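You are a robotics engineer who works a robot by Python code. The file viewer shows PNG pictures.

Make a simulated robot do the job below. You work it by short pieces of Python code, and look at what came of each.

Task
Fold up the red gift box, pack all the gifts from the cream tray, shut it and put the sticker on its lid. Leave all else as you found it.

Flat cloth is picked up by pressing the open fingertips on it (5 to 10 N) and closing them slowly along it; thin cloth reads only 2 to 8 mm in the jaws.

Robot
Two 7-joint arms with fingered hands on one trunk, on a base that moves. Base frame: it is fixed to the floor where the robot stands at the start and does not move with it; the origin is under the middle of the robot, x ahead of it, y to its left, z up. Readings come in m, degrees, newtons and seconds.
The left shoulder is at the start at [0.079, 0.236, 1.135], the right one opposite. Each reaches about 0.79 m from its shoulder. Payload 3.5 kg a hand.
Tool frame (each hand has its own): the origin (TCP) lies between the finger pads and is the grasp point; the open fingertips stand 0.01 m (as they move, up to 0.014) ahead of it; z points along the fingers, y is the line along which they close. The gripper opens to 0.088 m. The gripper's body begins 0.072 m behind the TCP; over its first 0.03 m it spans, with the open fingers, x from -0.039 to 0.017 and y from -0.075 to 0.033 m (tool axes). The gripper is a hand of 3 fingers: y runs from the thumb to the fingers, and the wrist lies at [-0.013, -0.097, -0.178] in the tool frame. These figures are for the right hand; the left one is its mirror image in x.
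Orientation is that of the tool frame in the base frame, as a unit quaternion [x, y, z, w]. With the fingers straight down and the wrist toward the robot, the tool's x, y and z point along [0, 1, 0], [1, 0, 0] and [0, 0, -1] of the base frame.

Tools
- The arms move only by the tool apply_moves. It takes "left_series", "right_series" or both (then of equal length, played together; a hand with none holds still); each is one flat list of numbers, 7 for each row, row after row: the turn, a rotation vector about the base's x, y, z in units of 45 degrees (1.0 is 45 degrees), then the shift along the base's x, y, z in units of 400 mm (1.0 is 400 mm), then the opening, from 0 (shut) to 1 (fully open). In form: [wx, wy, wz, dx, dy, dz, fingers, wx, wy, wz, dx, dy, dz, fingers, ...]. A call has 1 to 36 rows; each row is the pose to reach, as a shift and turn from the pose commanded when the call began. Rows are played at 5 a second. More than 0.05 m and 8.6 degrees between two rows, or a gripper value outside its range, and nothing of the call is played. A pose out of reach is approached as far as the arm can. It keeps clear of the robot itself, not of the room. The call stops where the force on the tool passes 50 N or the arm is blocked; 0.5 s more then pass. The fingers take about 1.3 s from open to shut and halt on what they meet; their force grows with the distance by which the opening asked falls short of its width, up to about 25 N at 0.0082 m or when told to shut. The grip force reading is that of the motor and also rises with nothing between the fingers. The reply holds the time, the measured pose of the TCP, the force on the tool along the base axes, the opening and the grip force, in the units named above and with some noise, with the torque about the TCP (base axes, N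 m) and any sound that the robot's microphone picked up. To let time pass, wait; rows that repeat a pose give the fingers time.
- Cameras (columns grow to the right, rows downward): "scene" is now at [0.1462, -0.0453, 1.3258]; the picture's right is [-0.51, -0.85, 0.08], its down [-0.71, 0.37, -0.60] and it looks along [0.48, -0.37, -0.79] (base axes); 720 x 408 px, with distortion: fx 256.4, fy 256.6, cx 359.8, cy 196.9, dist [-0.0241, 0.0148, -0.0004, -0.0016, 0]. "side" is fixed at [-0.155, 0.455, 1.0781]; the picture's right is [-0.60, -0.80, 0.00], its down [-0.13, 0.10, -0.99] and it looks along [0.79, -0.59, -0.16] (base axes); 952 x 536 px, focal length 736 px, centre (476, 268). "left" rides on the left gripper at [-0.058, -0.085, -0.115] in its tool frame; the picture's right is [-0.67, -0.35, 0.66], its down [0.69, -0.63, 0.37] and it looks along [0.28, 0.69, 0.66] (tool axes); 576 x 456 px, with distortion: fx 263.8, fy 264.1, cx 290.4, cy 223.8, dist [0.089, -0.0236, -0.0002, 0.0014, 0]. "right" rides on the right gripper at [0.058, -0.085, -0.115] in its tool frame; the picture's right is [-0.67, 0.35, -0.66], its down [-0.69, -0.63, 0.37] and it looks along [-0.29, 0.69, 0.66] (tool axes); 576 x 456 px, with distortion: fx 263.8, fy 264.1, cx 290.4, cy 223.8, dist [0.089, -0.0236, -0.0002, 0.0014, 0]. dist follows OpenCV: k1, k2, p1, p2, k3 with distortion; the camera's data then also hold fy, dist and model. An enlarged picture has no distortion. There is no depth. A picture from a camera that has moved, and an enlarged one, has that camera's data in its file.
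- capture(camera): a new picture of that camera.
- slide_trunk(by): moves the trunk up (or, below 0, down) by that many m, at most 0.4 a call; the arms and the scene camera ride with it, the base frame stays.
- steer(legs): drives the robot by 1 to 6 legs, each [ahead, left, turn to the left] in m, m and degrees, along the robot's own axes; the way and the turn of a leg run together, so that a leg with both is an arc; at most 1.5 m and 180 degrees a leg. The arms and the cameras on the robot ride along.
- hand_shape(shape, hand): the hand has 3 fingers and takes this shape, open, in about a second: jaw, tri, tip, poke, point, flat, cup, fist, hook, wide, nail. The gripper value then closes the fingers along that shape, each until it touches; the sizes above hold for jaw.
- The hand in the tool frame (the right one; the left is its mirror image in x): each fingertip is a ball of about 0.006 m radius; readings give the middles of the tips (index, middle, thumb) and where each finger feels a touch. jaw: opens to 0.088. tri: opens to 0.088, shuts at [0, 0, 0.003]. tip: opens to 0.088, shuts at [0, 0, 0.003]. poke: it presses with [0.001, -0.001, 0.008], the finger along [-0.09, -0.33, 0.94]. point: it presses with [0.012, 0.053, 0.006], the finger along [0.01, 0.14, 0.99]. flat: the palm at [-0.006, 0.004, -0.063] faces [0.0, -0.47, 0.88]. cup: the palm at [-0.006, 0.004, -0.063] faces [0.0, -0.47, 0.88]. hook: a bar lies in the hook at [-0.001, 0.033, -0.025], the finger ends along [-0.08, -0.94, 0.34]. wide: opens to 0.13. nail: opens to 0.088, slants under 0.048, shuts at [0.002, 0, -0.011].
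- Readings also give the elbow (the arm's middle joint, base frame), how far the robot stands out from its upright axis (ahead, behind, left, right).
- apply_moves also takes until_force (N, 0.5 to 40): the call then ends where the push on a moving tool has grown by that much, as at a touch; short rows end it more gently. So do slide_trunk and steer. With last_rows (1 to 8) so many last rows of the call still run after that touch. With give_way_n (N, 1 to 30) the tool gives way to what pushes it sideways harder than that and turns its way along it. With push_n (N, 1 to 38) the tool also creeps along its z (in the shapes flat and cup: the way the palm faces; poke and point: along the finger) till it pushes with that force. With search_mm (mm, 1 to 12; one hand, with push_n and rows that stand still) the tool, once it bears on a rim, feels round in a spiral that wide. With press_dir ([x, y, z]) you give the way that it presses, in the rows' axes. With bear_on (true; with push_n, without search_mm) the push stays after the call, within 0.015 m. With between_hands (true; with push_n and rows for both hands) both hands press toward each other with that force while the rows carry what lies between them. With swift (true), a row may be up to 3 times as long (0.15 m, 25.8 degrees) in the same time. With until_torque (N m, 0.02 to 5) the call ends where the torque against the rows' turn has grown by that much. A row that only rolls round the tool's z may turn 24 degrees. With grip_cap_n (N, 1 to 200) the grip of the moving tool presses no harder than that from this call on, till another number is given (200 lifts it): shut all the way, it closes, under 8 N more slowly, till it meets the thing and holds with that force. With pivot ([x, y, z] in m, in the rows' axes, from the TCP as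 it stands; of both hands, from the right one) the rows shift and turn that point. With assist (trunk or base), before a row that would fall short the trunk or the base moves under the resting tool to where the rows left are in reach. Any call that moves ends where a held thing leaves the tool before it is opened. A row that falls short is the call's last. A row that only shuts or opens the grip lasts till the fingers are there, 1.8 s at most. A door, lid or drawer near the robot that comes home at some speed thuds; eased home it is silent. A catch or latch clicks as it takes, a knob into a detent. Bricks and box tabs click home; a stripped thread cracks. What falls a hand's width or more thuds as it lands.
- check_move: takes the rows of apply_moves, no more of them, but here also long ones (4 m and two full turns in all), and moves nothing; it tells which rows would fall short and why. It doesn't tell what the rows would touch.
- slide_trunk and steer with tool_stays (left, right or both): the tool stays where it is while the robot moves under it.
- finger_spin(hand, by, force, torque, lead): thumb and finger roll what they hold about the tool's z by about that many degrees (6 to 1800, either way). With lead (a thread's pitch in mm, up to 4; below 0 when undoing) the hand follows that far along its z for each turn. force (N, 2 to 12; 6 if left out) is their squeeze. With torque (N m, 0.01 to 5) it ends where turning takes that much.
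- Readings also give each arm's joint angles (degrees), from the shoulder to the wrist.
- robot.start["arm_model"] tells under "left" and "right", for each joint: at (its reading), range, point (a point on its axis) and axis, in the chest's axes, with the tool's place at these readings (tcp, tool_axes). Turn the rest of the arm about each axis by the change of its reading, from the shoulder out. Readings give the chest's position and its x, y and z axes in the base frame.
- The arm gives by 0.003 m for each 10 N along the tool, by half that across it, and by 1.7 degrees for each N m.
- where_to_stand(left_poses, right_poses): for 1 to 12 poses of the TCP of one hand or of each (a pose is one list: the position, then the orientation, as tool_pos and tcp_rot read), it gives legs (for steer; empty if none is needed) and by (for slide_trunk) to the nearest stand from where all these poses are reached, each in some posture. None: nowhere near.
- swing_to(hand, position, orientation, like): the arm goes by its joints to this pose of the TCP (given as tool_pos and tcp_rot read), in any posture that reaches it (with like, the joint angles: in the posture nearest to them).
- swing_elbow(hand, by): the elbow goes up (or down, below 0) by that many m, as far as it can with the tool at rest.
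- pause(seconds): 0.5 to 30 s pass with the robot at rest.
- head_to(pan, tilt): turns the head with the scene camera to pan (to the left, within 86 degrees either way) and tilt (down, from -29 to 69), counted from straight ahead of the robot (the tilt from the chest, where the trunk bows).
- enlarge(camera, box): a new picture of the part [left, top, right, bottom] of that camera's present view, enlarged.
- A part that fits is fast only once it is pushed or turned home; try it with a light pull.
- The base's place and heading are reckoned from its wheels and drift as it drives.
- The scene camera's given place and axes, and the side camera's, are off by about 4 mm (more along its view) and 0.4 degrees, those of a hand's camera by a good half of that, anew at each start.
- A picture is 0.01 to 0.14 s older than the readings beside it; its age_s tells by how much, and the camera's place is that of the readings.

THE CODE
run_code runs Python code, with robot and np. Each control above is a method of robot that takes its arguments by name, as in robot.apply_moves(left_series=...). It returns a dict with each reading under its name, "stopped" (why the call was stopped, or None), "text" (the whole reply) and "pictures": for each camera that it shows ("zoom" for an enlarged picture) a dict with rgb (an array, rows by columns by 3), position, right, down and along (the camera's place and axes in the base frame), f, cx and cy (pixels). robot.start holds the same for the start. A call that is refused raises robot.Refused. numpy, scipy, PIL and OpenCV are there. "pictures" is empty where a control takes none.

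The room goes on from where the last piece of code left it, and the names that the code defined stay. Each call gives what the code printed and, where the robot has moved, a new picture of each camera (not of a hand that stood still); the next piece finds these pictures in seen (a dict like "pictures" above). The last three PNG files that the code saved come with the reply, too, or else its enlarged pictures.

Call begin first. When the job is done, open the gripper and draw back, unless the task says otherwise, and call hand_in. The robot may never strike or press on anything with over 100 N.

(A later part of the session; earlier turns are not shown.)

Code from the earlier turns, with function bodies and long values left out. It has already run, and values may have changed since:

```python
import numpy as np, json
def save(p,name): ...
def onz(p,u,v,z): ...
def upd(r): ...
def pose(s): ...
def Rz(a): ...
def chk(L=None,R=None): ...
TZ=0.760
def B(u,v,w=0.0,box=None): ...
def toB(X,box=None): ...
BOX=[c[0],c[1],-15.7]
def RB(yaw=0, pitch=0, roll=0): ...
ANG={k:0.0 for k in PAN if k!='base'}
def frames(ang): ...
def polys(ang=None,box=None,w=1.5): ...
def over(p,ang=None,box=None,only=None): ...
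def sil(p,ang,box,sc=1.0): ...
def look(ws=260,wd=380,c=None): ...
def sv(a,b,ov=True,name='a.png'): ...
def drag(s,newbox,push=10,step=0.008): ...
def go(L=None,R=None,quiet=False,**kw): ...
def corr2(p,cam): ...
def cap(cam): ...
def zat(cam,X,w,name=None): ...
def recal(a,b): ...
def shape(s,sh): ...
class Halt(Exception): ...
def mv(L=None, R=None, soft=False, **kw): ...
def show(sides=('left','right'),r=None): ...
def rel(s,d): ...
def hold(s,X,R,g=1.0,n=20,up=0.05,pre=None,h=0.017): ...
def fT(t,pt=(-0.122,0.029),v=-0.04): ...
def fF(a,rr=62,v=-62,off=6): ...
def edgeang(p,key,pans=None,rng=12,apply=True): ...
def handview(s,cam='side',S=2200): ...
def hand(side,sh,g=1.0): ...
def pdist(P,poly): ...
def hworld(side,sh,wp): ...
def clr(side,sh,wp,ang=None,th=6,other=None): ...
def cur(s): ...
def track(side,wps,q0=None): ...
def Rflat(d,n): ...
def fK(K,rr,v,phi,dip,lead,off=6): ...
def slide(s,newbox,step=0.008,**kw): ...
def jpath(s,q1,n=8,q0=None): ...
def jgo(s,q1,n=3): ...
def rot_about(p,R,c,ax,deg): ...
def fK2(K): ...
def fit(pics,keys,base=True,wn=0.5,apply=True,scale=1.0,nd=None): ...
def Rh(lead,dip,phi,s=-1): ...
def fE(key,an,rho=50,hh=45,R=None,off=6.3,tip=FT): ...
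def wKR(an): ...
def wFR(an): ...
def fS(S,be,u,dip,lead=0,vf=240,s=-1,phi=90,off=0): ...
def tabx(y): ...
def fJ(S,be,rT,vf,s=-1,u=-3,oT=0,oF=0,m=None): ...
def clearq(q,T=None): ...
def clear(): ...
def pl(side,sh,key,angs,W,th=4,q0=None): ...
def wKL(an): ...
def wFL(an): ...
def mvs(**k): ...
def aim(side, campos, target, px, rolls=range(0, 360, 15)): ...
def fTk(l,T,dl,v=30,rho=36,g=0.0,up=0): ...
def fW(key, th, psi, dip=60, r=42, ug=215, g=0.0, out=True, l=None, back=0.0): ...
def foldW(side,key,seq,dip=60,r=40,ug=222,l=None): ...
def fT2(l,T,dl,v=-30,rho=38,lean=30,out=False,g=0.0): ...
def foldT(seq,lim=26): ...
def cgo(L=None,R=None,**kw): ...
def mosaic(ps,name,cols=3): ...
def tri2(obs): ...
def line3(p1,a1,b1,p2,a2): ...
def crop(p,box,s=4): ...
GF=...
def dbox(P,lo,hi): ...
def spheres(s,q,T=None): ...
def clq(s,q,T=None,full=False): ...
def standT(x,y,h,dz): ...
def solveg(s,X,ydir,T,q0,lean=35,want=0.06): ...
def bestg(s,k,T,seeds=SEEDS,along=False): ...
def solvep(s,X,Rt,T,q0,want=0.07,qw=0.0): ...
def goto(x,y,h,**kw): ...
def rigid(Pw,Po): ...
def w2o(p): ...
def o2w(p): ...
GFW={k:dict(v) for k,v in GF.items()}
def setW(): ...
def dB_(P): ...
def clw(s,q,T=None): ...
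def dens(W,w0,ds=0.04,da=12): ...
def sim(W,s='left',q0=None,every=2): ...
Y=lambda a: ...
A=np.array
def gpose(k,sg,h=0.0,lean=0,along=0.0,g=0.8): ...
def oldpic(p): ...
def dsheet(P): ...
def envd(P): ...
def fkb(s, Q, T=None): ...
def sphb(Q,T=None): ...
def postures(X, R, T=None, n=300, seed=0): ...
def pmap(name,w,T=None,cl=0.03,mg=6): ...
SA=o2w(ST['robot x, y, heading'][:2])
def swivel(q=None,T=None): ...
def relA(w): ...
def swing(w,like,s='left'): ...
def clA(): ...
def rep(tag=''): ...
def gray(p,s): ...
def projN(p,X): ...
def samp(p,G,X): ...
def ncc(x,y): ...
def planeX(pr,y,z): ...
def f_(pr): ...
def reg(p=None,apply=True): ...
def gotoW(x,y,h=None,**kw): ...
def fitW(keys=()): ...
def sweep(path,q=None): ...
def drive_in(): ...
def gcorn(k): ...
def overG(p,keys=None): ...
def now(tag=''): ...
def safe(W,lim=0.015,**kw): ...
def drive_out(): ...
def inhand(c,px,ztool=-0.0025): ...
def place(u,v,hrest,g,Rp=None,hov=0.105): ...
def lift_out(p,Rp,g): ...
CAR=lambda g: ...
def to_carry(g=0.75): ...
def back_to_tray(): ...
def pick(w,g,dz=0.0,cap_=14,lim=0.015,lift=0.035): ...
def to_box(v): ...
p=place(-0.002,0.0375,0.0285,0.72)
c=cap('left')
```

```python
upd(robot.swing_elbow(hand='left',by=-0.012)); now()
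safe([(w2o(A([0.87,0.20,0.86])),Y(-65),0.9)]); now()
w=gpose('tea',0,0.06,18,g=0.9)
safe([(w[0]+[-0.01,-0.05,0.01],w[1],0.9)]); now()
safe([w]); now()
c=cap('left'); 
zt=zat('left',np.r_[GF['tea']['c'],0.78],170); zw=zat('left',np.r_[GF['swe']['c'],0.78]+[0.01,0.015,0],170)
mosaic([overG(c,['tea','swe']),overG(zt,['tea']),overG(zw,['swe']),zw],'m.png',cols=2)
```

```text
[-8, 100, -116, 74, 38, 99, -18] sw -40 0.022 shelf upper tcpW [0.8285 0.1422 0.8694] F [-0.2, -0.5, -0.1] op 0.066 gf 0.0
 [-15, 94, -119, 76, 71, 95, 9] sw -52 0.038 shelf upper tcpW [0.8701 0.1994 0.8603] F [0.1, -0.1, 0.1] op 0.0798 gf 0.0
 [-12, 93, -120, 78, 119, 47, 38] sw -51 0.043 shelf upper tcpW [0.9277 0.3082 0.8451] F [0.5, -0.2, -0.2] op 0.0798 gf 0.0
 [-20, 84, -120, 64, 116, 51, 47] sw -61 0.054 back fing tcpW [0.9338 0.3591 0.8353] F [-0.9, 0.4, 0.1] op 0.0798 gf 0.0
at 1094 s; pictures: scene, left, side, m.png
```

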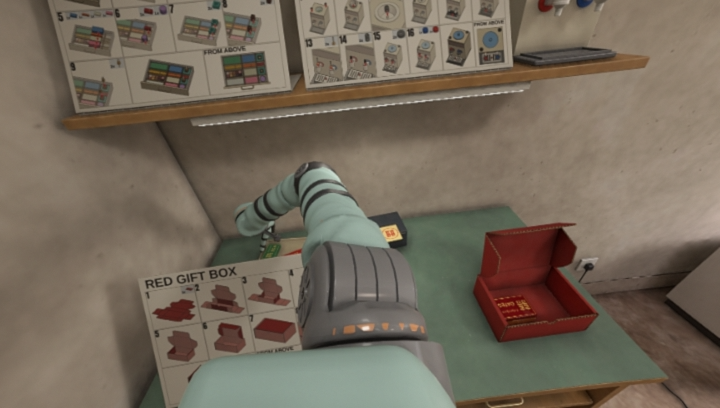

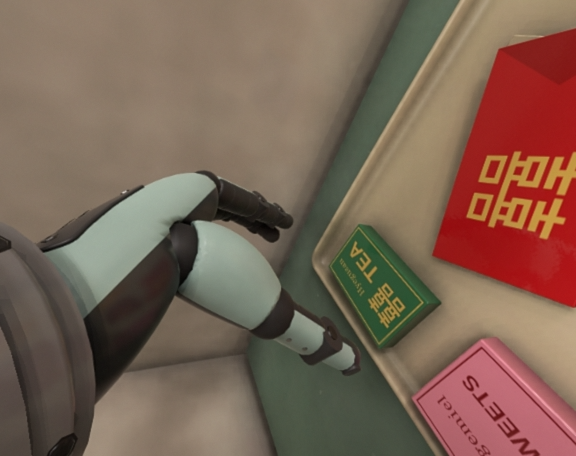

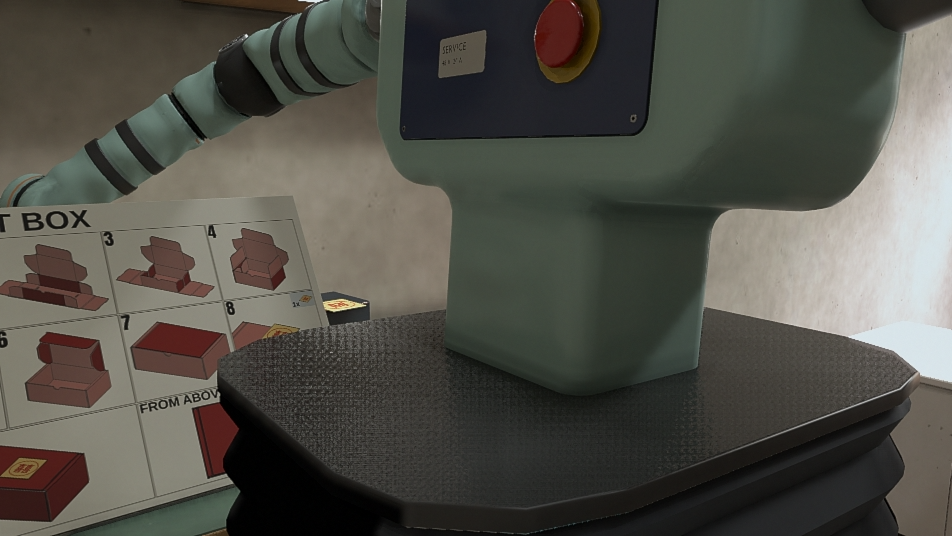

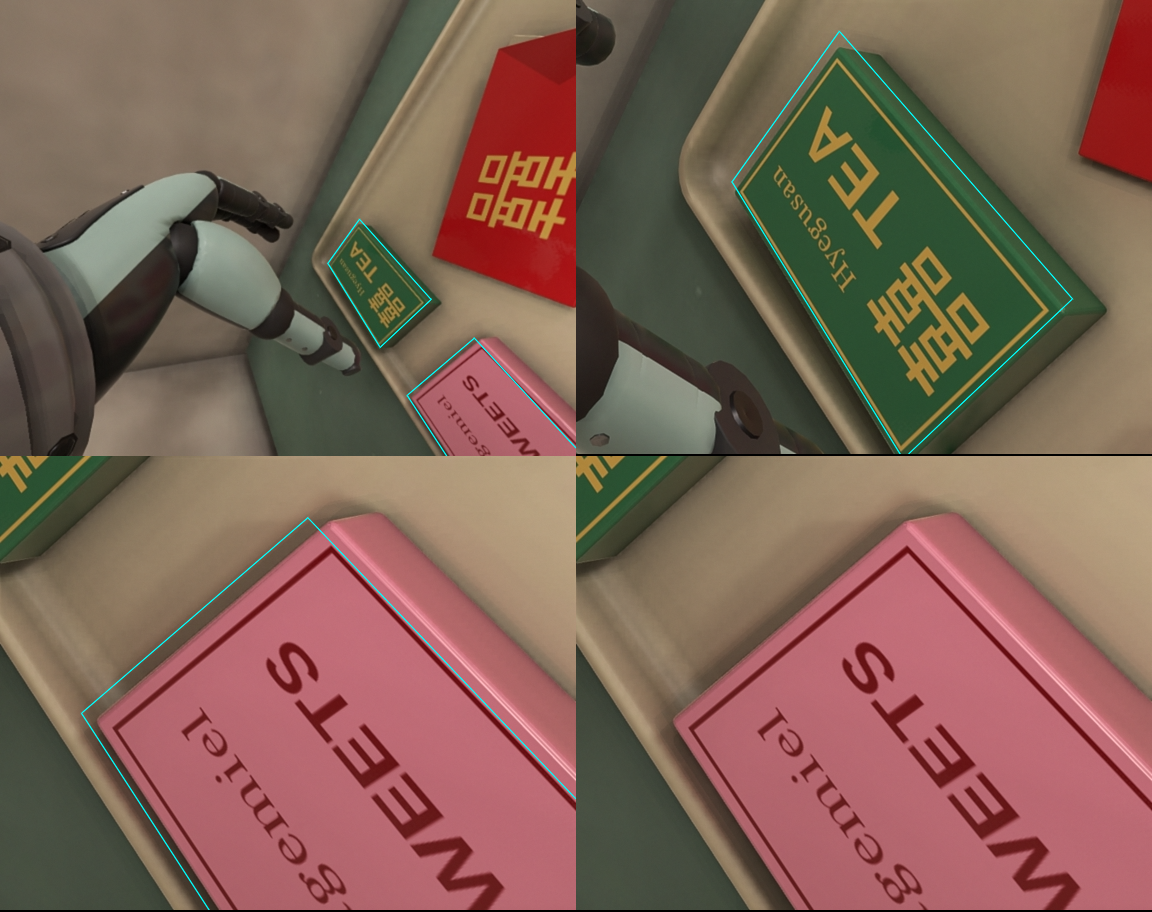

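```python
T4=A([onz(zt,u,v,0.7803) for u,v in ((262,48),(160,190),(327,455),(486,304))]); print(np.round(T4,4))
ct=T4.mean(0); e1=(T4[0]+T4[1]-T4[2]-T4[3]); at_=np.degrees(np.arctan2(e1[1],e1[0])); print(ct,at_,np.linalg.norm(e1)/2,np.linalg.norm(T4[0]-T4[1]),GF['tea'])
ex=Rz(at_).apply([1,0,0]); ey=Rz(at_).apply([0,1,0])
for z in (0.777,0.780):
    print(z,'back rim',[round(1000*(onz(zt,u,v,z)-ct)@ex,1) for u,v in ((120,133),(197,0))],'left rim',[round(1000*(onz(zt,u,v,z)-ct)@ey,1) for u,v in ((125,205),(290,450))])
S2=A([onz(zw,u,v,0.7795) for u,v in ((331,65),(98,263),(228,454))]); print(np.round(S2,4),'swe back face',[round(1000*(s_-ct)@ex,1) for s_ in S2[:2]])
d=S2[2]-S2[1]; d/=np.linalg.norm(d); n_=A([d[1],-d[0],0]); print('dir',np.degrees(np.arctan2(-d[1],-d[0])),n_)
for z in (0.777,0.780): print(z,'rim inner/outer from swe left face',[round(1000*(onz(zw,u,v,z)-S2[1])@n_,1) for u,v in ((207,454),(183,454),(88,285),(70,290))])
```

```text
[[0.9898 0.287  0.7803]
 [0.9992 0.3293 0.7803]
 [0.9338 0.3434 0.7803]
 [0.9243 0.3009 0.7803]]
[0.9618 0.3152 0.7803] -12.084069490033377 0.06696234348226754 0.043413823683075635 {'c': (np.float64(0.9626882326478435), np.float64(0.313892565263475)), 'a': np.float64(-12.702605161143488), 'L': 0.07, 'W': 0.046, 'H': 0.016}
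0.777 back rim [np.float64(57.7), np.float64(60.3)] left rim [np.float64(36.1), np.float64(31.3)]
0.78 back rim [np.float64(54.8), np.float64(57.3)] left rim [np.float64(33.6), np.float64(28.9)]
[[0.8979 0.2999 0.7795]
 [0.907  0.35   0.7795]
 [0.8817 0.354  0.7795]] swe back face [np.float64(-59.3), np.float64(-60.9)]
dir -8.91740283275972 [0.155  0.9879 0.    ]
0.777 rim inner/outer from swe left face [np.float64(5.0), np.float64(8.7), np.float64(6.1), np.float64(9.8)]
0.78 rim inner/outer from swe left face [np.float64(2.7), np.float64(6.3), np.float64(3.7), np.float64(7.3)]
at 1094 s; pictures: none, as the robot has not moved
```

```python
GF['tea'].update(c=(ct[0],ct[1]),a=at_,L=0.067,W=0.0435)
w=gpose('tea',0,0.0,18); w=(w[0]-0.0015*ex-0.001*ey,w[1]); RTEA=Y(at_).inv()*w[1]
zg=pick(w,0.86,dz=0.003,lim=0.012)
c=cap('left')
```

```text
hover [-19, 79, -121, 60, 120, 48, 48] sw -62 0.047 sheet fore tcpW [0.9326 0.3591 0.8048] F [0.2, 0.3, -0.4] op 0.0769 gf 0.1
pred (np.float64(0.0324976913393832), 'sheet', 'fore')
down False [-19, 75, -120, 55, 121, 45, 49] sw -62 0.031 sheet fore tcpW [0.9296 0.3587 0.7779] F [0.5, -0.7, -0.1] op 0.0765 gf 0.0
None
shut [-19, 74, -120, 54, 122, 45, 49] sw -62 0.030 sheet fore tcpW [0.934  0.3585 0.7795] F [0.5, 1.5, -0.1] op 0.0671 gf 14.0
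up [-20, 81, -120, 62, 118, 48, 47] sw -61 0.053 sheet fore tcpW [0.9319 0.3592 0.8142] F [-0.1, 0.0, 1.1] op 0.0671 gf 13.8
[[-0.005, 0.0341, 0.003], [0.0102, 0.0342, 0.0032], [0.0003, -0.0347, 0.0019]]
at 1100 s; pictures: scene, left, side
```

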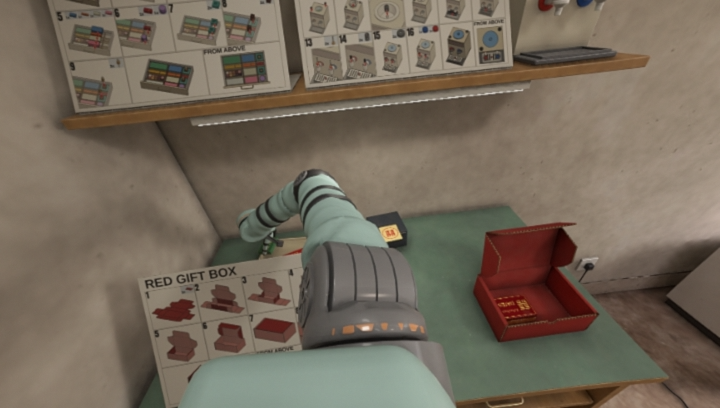

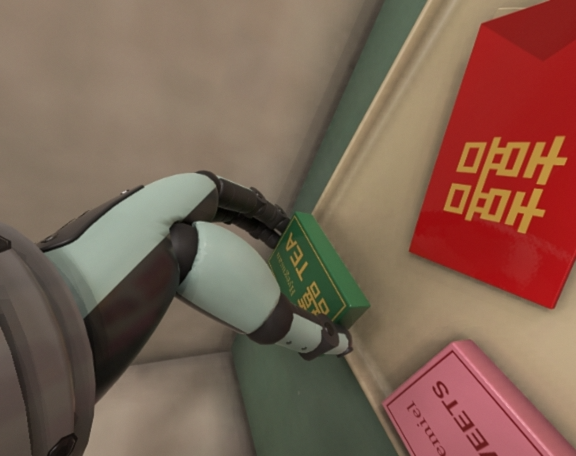

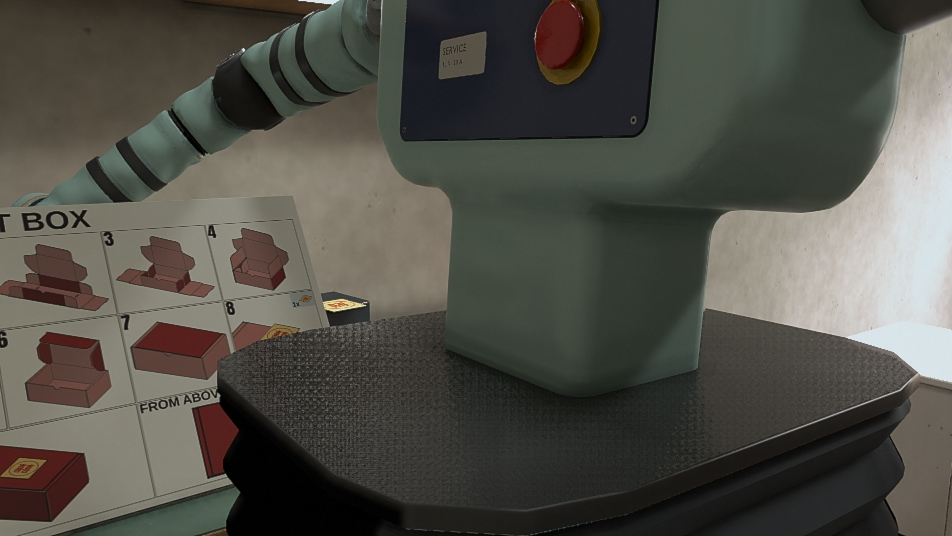

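```python
w=gpose('tea',0,0.07,18,g=0.0)
safe([(w[0]+[-0.01,-0.05,0.0],w[1],0.0),(w2o(A([0.87,0.20,0.86])),Y(-65),0.0)]); now()
safe([CAR(0.0)]); now()
drive_out(); now()
RP=lambda: RB(0)*RTEA
for h in (0.11,0.06,0.017): print(h,clr('left','jaw',(B(-0.004,-0.042,h),RP(),0.85),ANG,th=20))
c=to_box(0.0)
fit([c],[],base=True,scale=0.5)
cgo(L=[(B(-0.010,-0.042,0.112),RP(),0.0)],quiet=True); now()
c=cap('left'); save(over(c),'a.png')
```

```text
[-14, 94, -120, 75, 72, 94, 9] sw -52 0.037 shelf upper tcpW [0.8713 0.1996 0.8609] F [-0.7, 0.3, -0.4] op 0.0678 gf 14.3
 [-10, 100, -113, 74, 38, 98, -18] sw -39 0.021 shelf upper tcpW [0.8259 0.1403 0.8698] F [-0.2, 1.0, -0.7] op 0.0675 gf 13.9
None [0.1753, 0.0093, -94.9] None
None [0.1353, -0.1511, -95.1] None
None [0.0151, -0.1613, -95.2] None
None [-0.121, -0.1794, -95.2] None
None [-0.1326, -0.3449, -95.3] None
reg ncc 0.97 shift mm [ 2.8 -0.6] rot 0.07
robot in world [-0.1234 -0.3623] -91.97
 [-10, 100, -113, 74, 38, 98, -18] sw -39 0.035 lid wrist tcpW [ 0.5218 -0.319   0.8684] F [0.1, 0.2, 0.3] op 0.0669 gf 14.6
0.11 WR:idxP+15,palm+16
0.06 F:thM+13,thD+14,thT+14 K:midM+16,midD+16 lid:midM+16,midD+17,midP+19 WR:palm+16,idxP+17
0.017 base:idxT+4,thT+7,midT+9 F:thM+13,thD+13,thT+14 K:midP+14,midM+15,midD+15 MR:thC+19 IR:thC+19 TABLE:idxT+7
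 [0, 116, -98, 103, 146, 31, 20] sw -13 0.024 lid fing tcpW [ 0.5927 -0.37    0.869 ] F [0.2, 0.1, -0.7] op 0.0662 gf 13.6
box [ 0.5932 -0.3982 -3.8787] {}
left hand would fall short: row 2 (row 2: joint 1, 5 at its end (1 is at the shoulder); short by 0.024 m and 9.0 degrees; another posture of the arm reaches the last pose; with assist the robot looks for a place from which the rows are in reach)
left fingertips at the last pose, as now bent (base frame): [[0.616, -0.448, 0.869], [0.618, -0.434, 0.872], [0.541, -0.439, 0.87]]
Traceback (most recent call last):
  File "code174", line 9, in <module>
    cgo(L=[(B(-0.010,-0.042,0.112),RP(),0.0)],quiet=True); now()
    ~~~^^^^^^^^^^^^^^^^^^^^^^^^^^^^^^^^^^^^^^^^^^^^^^^^^^
  File "code119", line 6, in cgo
    print(r['text'][:400]); raise Halt('check failed')
                            ^^^^^^^^^^^^^^^^^^^^^^^^^^
Halt: check failed
at 1120 s; pictures: scene, right, left, side, a.png
```

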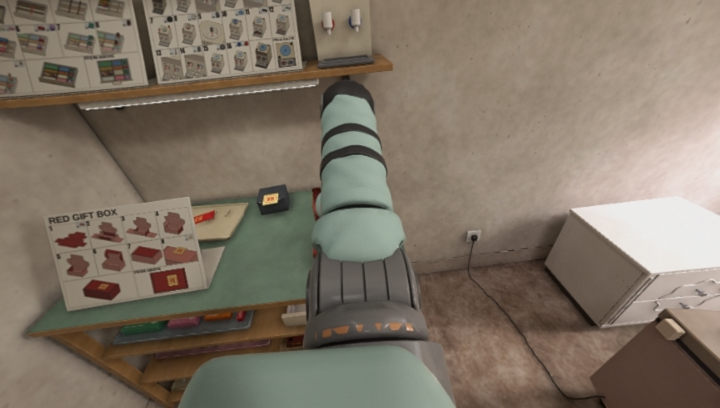

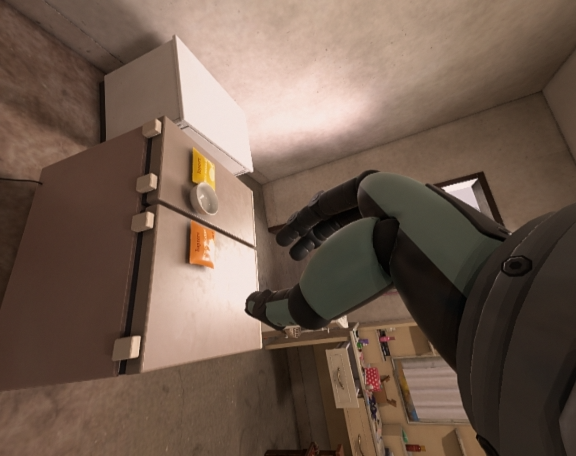

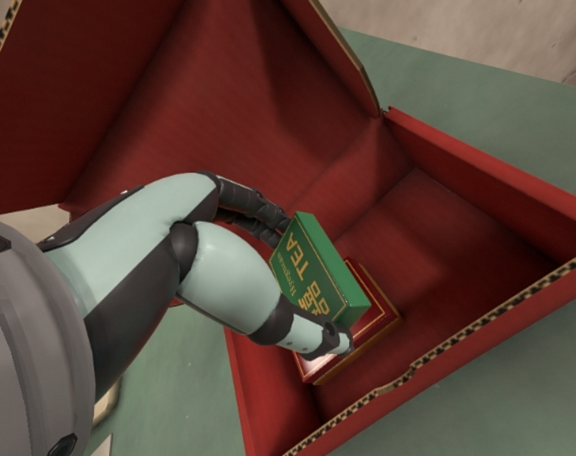

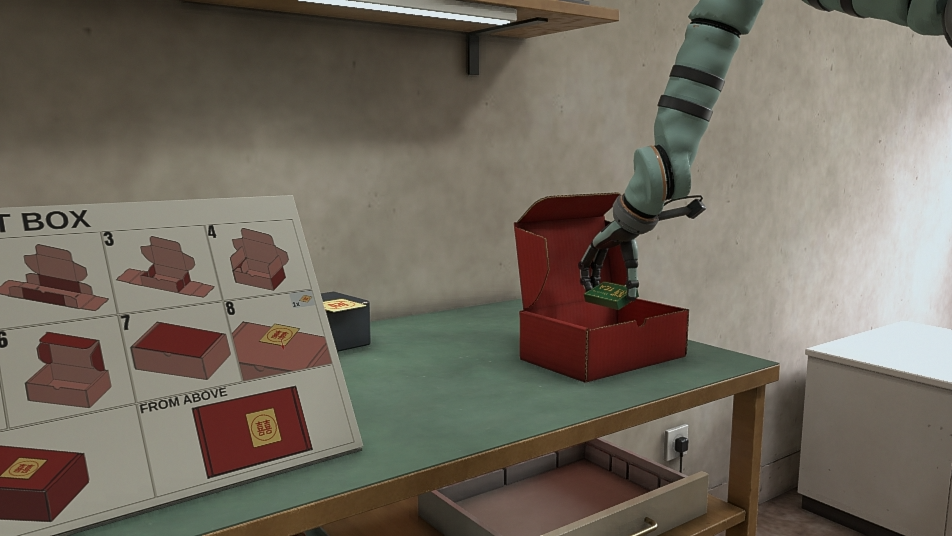

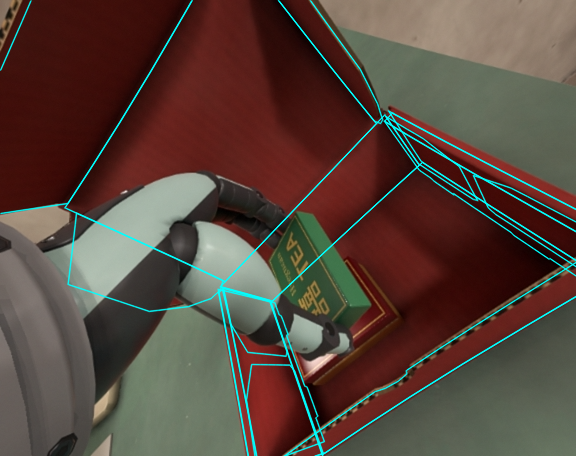

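```python
print('freezer corner',np.round(o2w(onz(seen['right'] if False else cap('right'),110,373,0.0)),2))
r=robot.steer(legs=[[0.12,0,0]],tool_stays='left'); upd(r); print(r['stopped'],r['robot x, y, heading']); now()
c=cap('left'); fit([c],[],base=True,scale=0.5)
cgo(L=[(B(-0.010,-0.042,0.112),RP(),0.0)],quiet=True); now()
c=cap('left'); save(over(c),'a.png')
chk(L=[(B(-0.002,-0.044,0.105),RP(),0.0),(B(-0.002,-0.044,0.014),RP(),0.0)])
```

```text
freezer corner [-0.43 -1.63  0.  ]
None [-0.14, -0.4614, -95.1]
 [-11, 107, -109, 94, 115, 48, 47] sw -36 0.022 lid fing tcpW [ 0.5933 -0.3696  0.8687] F [-0.8, -0.3, -0.4] op 0.0662 gf 13.8
box [ 0.5941 -0.3974 -3.6287] {}
  > left_touch: [[-0.0055, 0.0341, 0.0024], [0.0095, 0.0342, 0.0036], [0.0004, -0.0356, 0.0021]]
  > left hand out of reach, approached as far as the arm can: row 1 (row 1: joint 1, 5 at its end (1 is at the shoulder); short by 0.004 m and 1.0 degrees)
L tips [[27, -46, 110], [29, -32, 112], [-48, -41, 112]] F [ 1.1 -0.7 -0.1] op 0.0662 gf 13.6 q [-59, 117, -49, 100, 163, 27, 8] clr 0.51
R tips [[-817, -673, 324], [-827, -680, 329], [-855, -644, 314]] F [ 0.1  0.9 -1. ] op 0.0358 gf 0.2 q [48, 25, -17, 113, 63, -101, 24] 
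Traceback (most recent call last):
  File "code175", line 4, in <module>
    cgo(L=[(B(-0.010,-0.042,0.112),RP(),0.0)],quiet=True); now()
    ~~~^^^^^^^^^^^^^^^^^^^^^^^^^^^^^^^^^^^^^^^^^^^^^^^^^^
  File "code119", line 7, in cgo
    return go(L=L,R=R,**kw)
  File "code27", line 7, in go
    if 0.0012<err<0.015: r=mv(L=l(L),R=l(R),quiet=True,hold=1)
                           ~~^^^^^^^^^^^^^^^^^^^^^^^^^^^^^^^^^
  File "code29", line 9, in mv
    raise Halt(r.get('stopped') or 'out of reach')
Halt: out of reach
at 1126 s; pictures: scene, right, left, side
```

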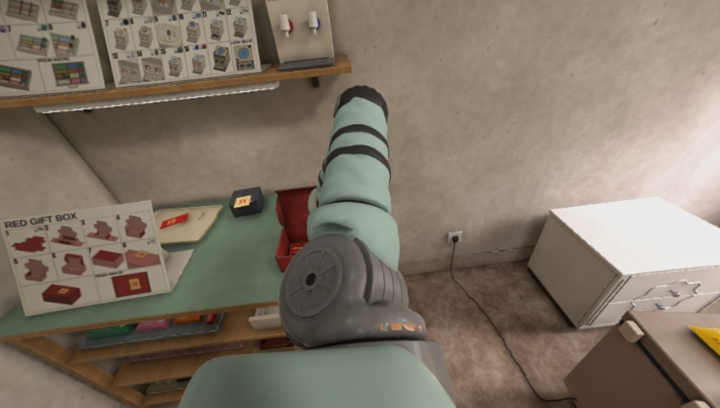

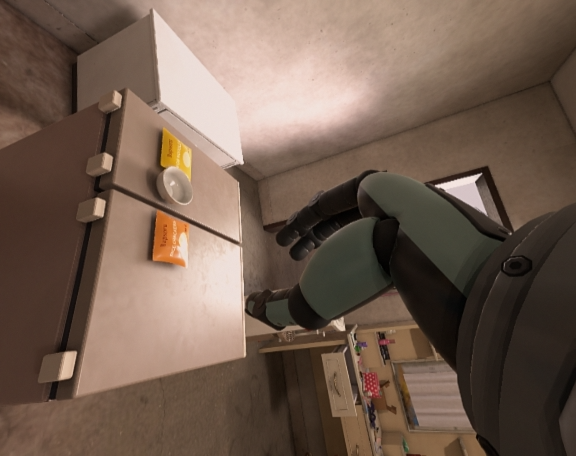

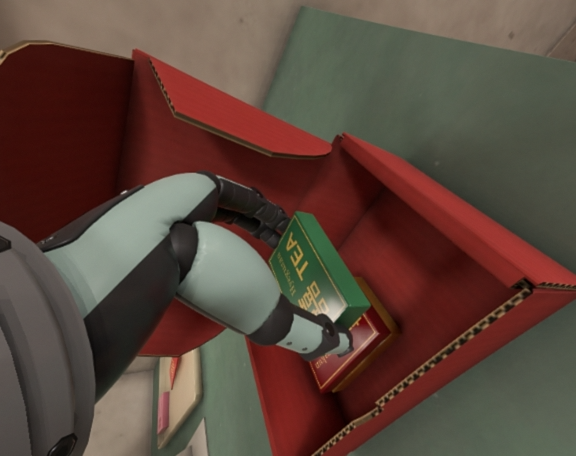

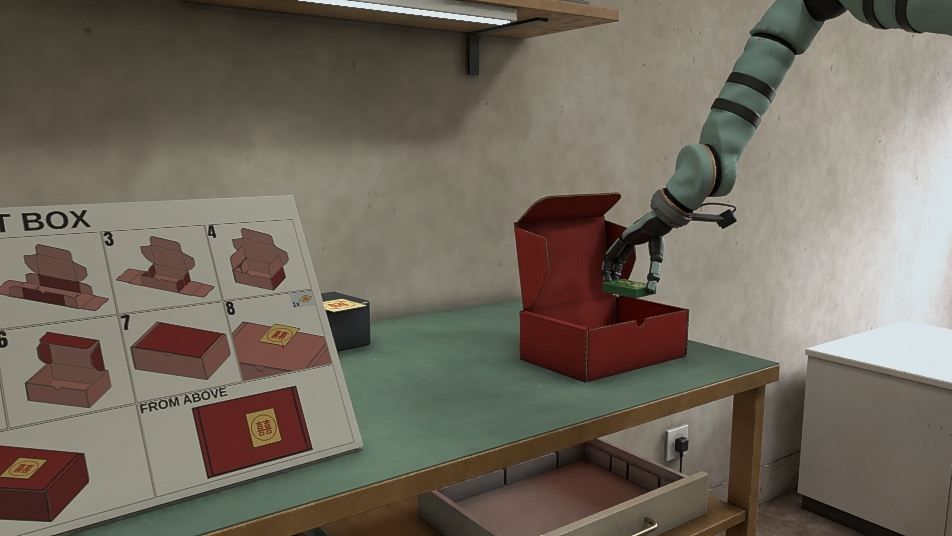

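```python
r=robot.steer(legs=[[0.13,0,0]],tool_stays='left'); upd(r); print(r['stopped'],r['robot x, y, heading']); now()
c=cap('left'); fit([c],[],base=True,scale=0.5); save(over(c),'a.png')
chk(L=[(B(-0.002,-0.044,0.105),RP(),0.0),(B(-0.002,-0.044,0.014),RP(),0.0)])
sim([(B(-0.002,-0.044,0.105),RP(),0.0),(B(-0.002,-0.044,0.014),RP(),0.0)])
```

```text
None [-0.1559, -0.5924, -95.2]
 [-63, 103, -57, 89, 131, 34, 29] sw -35 0.006 lid fing tcpW [ 0.5951 -0.4153  0.8742] F [0.2, 0.0, -0.5] op 0.0662 gf 14.3
box [ 0.5945 -0.398  -4.1287] {}
every row is in reach
left fingertips at the last pose, as now bent (base frame): [[0.626, -0.448, 0.769], [0.628, -0.435, 0.773], [0.55, -0.438, 0.771]]
[ 0.59 -0.44  0.86] [-61, 101, -57, 87, 135, 31, 25]  0.008 lid fing elb [ 0.39 -0.62  1.26]
[ 0.59 -0.44  0.83] [-55, 97, -58, 84, 142, 30, 16]  -0.001 lid fing elb [ 0.39 -0.61  1.25]
[ 0.59 -0.44  0.8 ] [-49, 92, -61, 79, 147, 28, 9]  0.004 lid fing elb [ 0.39 -0.59  1.22]
[ 0.59 -0.44  0.77] [-43, 87, -63, 74, 151, 27, 4]  0.008 lid fing elb [ 0.39 -0.58  1.2 ]
at 1129 s; pictures: scene, right, side, a.png
```

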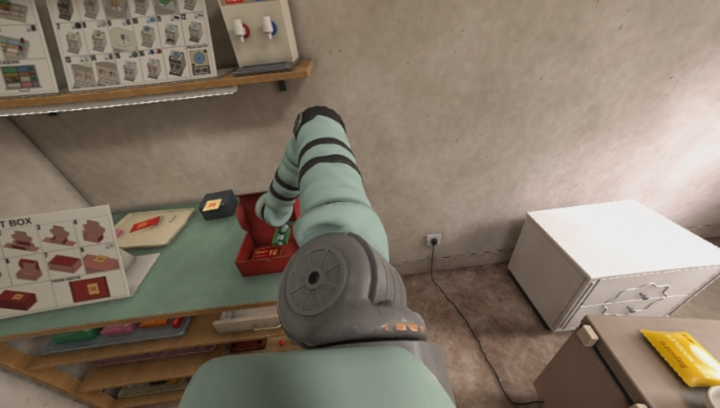

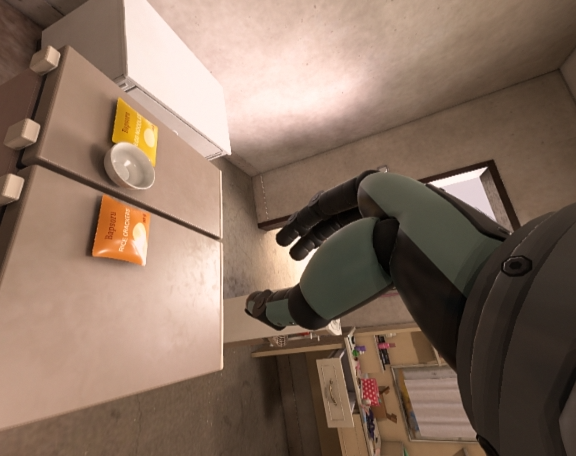

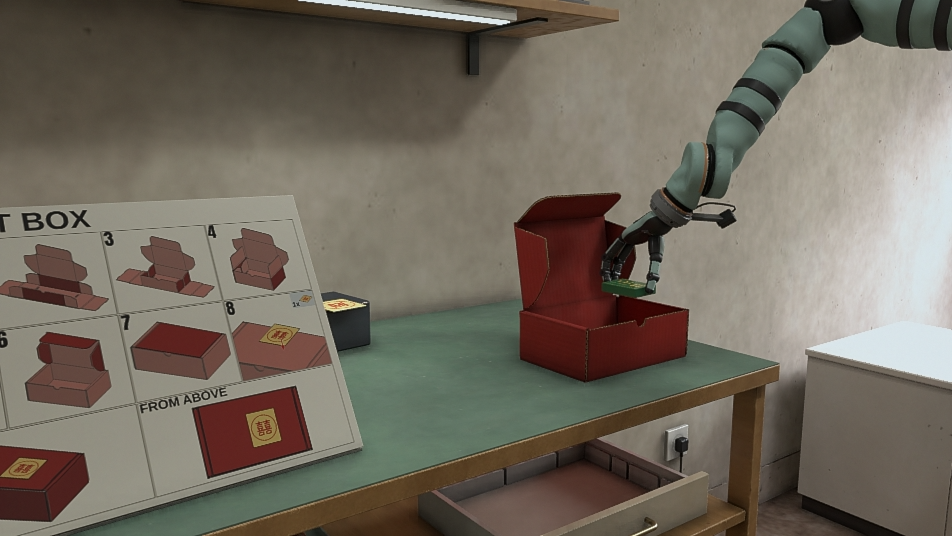

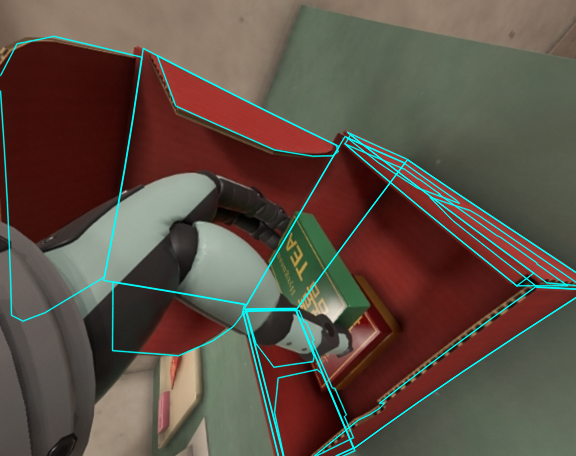

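```python
p=place(-0.002,-0.044,0.0175,0.85,Rp=RP())
for i in range(3):
    try: cgo(L=[(np.r_[p[:2],TZ+0.06],RP(),0.85),(B(-0.008,-0.04,0.11),RP(),0.85)],quiet=True,step=0.015); break
    except Halt as e: print(e)
now()
cgo(L=[(B(-0.015,0.0,0.118),RB(0),0.8)],quiet=True); now()
c=cap('left'); save(over(c),'a.png')
```

```text
STOPPED: stopped in row 6 (left hand): the force on the tool changed by as much as was asked; the commanded p
  > left_touch: [[-0.005, 0.0342, 0.003], [0.0092, 0.034, 0.0034], [0.0004, -0.035, 0.0017]]
L tips [[35, -49, 13], [37, -34, 16], [-39, -44, 15]] F [-1.  -0.6  0.1] op 0.0665 gf 14.2 q [-38, 88, -72, 74, 147, 28, 10] clr 0.51
True tcpB [ -0.9 -44.9  17.5] [-1.0, -0.5, 0.1]
open 0.0739 [-0.4, 0.7, -0.3] [[-0.005, 0.0342, 0.003], [0.0092, 0.034, 0.0034], [0.0004, -0.035, 0.0017]]
 [-51, 102, -70, 88, 131, 34, 29] sw -36 0.011 lid fing tcpW [ 0.5955 -0.4129  0.8686] F [-0.6, -0.8, 0.3] op 0.0751 gf 0.0
 [-53, 92, -80, 77, 100, 59, 56] sw -47 0.022 lid fing tcpW [ 0.5893 -0.3734  0.8795] F [-0.4, 0.0, 0.0] op 0.0695 gf 0.1
at 1139 s; pictures: scene, left, side, a.png
```

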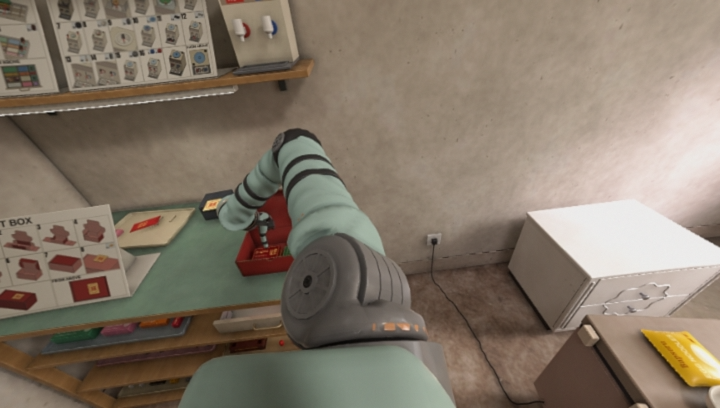

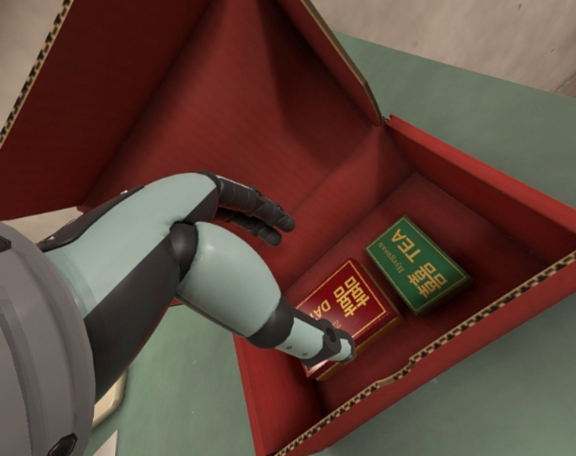

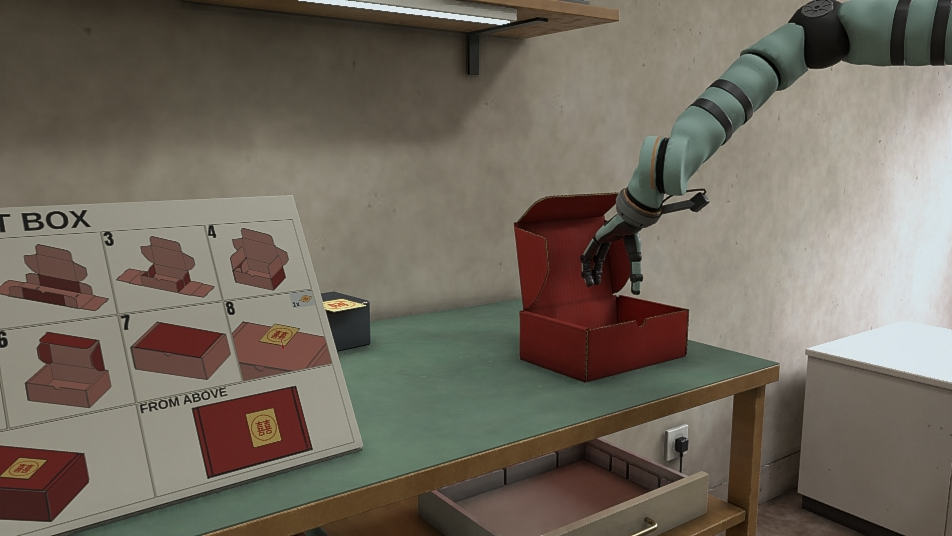

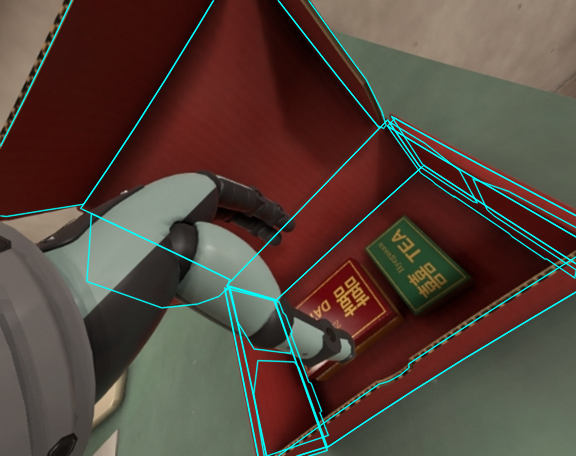

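```python
r=robot.steer(legs=[[-0.25,0,0]],tool_stays='left'); upd(r); print(r['stopped'],r['robot x, y, heading']); now(); reg()
to_carry()
if swivel()>-39: upd(robot.swing_elbow(hand='left',by=-0.012)); rep()
print(sweep([(-0.12,-0.2),(0.02,-0.17),(0.135,-0.15),(0.165,0.01),(SA[0],SA[1])]))
assert clA()[0]>0.015
back_to_tray(); now()
GFW['swe']['c']=(0.8373-0.0025,0.3729); setW()
WS=[gpose('dat',90,0.075,g=0.9),(w2o(A([0.83,0.30,0.84])),Y(130),0.9),gpose('swe',90,0.05,g=0.9)]
sim(WS+[gpose('swe',90,0.0,g=0.9)],every=3)
```

```text
None [-0.1265, -0.3449, -95.1]
 [-36, 120, -67, 105, 143, 34, 30] sw -20 0.024 lid fing tcpW [ 0.5871 -0.3729  0.8775] F [0.1, -0.1, -0.7] op 0.0695 gf 0.0
reg ncc 0.96 shift mm [ 1.5 -1.3] rot -0.15
robot in world [-0.1172 -0.3626] -91.62
carry [-41, 101, -76, 73, 34, 92, -11] sw -31 0.029 shelf upper chest 1.2052
 [-24, 101, -96, 74, 36, 96, -14] sw -35 0.031 shelf upper chest 1.2022
['[-0.12 -0.2 ] 0.031 lid wrist', '[ 0.02 -0.17] 0.085 sheet cam', '[ 0.14 -0.15] 0.070 shelf upper', '[0.16 0.01] 0.042 shelf upper', '[0.18 0.09] 0.031 shelf upper']
['[-0.12 -0.2 ] 0.031 lid wrist', '[ 0.02 -0.17] 0.085 sheet cam', '[ 0.14 -0.15] 0.070 shelf upper', '[0.16 0.01] 0.042 shelf upper', '[0.18 0.09] 0.031 shelf upper']
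None [-0.1208, -0.175, -95.1] None
None [0.0212, -0.1641, -95.1] None
None [0.1396, -0.1501, -95.1] None
reg ncc 0.95 shift mm [-0.6 -1. ] rot -0.16
robot in world [ 0.1384 -0.1523] -91.46
None [0.1809, 0.0188, -95.3] None
reg ncc 0.97 shift mm [ 0.8 -0.2] rot -0.05
robot in world [0.1683 0.0187] -91.62
None [0.1964, 0.0878, -95.1] None
reg ncc 0.85 shift mm [ 0.  -0.3] rot -0.05
robot in world [0.1794 0.0885] -91.37
 [-24, 101, -95, 74, 36, 95, -14] sw -35 0.027 shelf upper tcpW [0.8267 0.1338 0.8681] F [0.0, -1.1, 1.5] op 0.0658 gf 0.1
[0.84 0.14 0.86] [-26, 94, -94, 58, 12, 104, -36]  0.045 shelf upper elb [0.74 0.06 1.21]
[0.84 0.2  0.85] [-25, 92, -94, 54, -5, 99, -57]  0.052 shelf upper elb [0.74 0.06 1.2 ]
[0.85 0.23 0.84] [-23, 93, -94, 58, -15, 81, -69]  0.050 shelf upper elb [0.74 0.06 1.2 ]
[0.86 0.27 0.84] [-24, 96, -94, 68, -18, 54, -79]  0.040 shelf upper elb [0.74 0.05 1.21]
[0.87 0.31 0.83] [-31, 95, -90, 77, -15, 21, -91]  0.040 shelf upper elb [0.74 0.06 1.22]
[0.87 0.33 0.77] [-27, 86, -94, 71, -17, 11, -91]  0.042 sheet fore elb [0.73 0.08 1.17]
at 1159 s; pictures: scene, right, left, side
```

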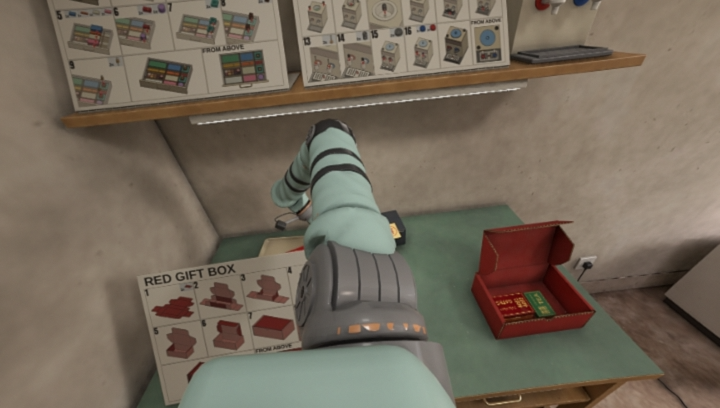

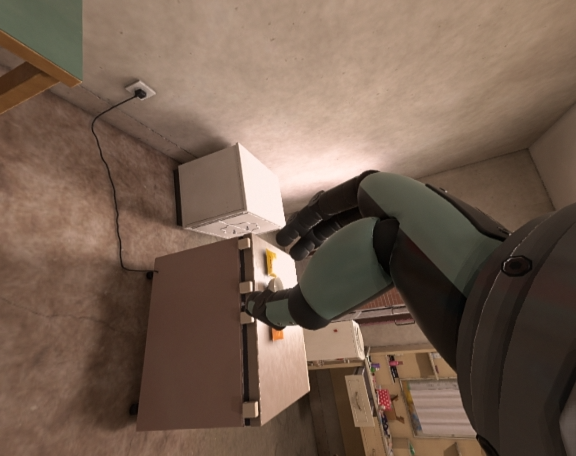

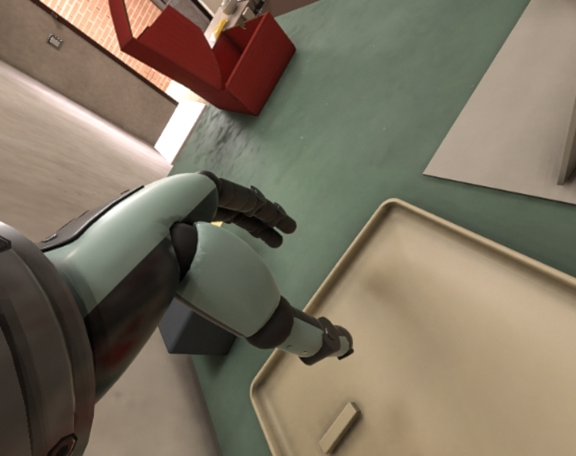

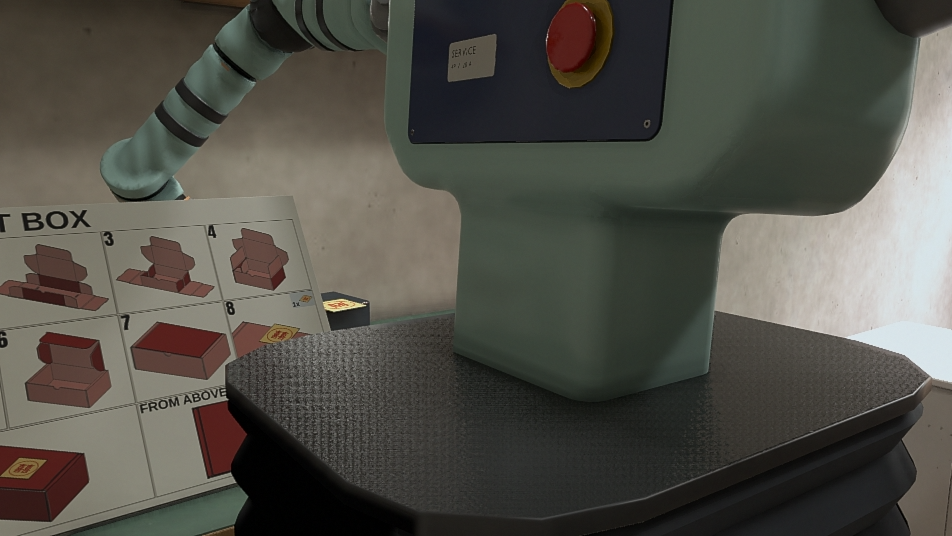

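```python
for w in WS[:2]+[gpose('swe',90,0.04,g=0.9)]: safe([w]); now()
c=cap('left'); zw=zat('left',np.r_[GF['swe']['c'],0.78],230)
mosaic([overG(c,['swe']),overG(zw,['swe']),zw],'m.png',cols=3)
```

```text
[-28, 91, -92, 53, -6, 99, -57] sw -35 0.055 shelf upper tcpW [0.8123 0.2383 0.8477] F [0.1, 0.5, -0.9] op 0.0776 gf 0.0
 [-26, 94, -90, 63, -19, 65, -76] sw -33 0.043 shelf upper tcpW [0.8287 0.3011 0.8395] F [0.0, -0.9, -0.6] op 0.0776 gf 0.0
 [-38, 92, -83, 76, -16, 11, -94] sw -37 0.048 shelf upper tcpW [0.8357 0.3708 0.8132] F [0.1, 0.1, 0.1] op 0.0776 gf 0.1
at 1168 s; pictures: scene, left, side, m.png
```

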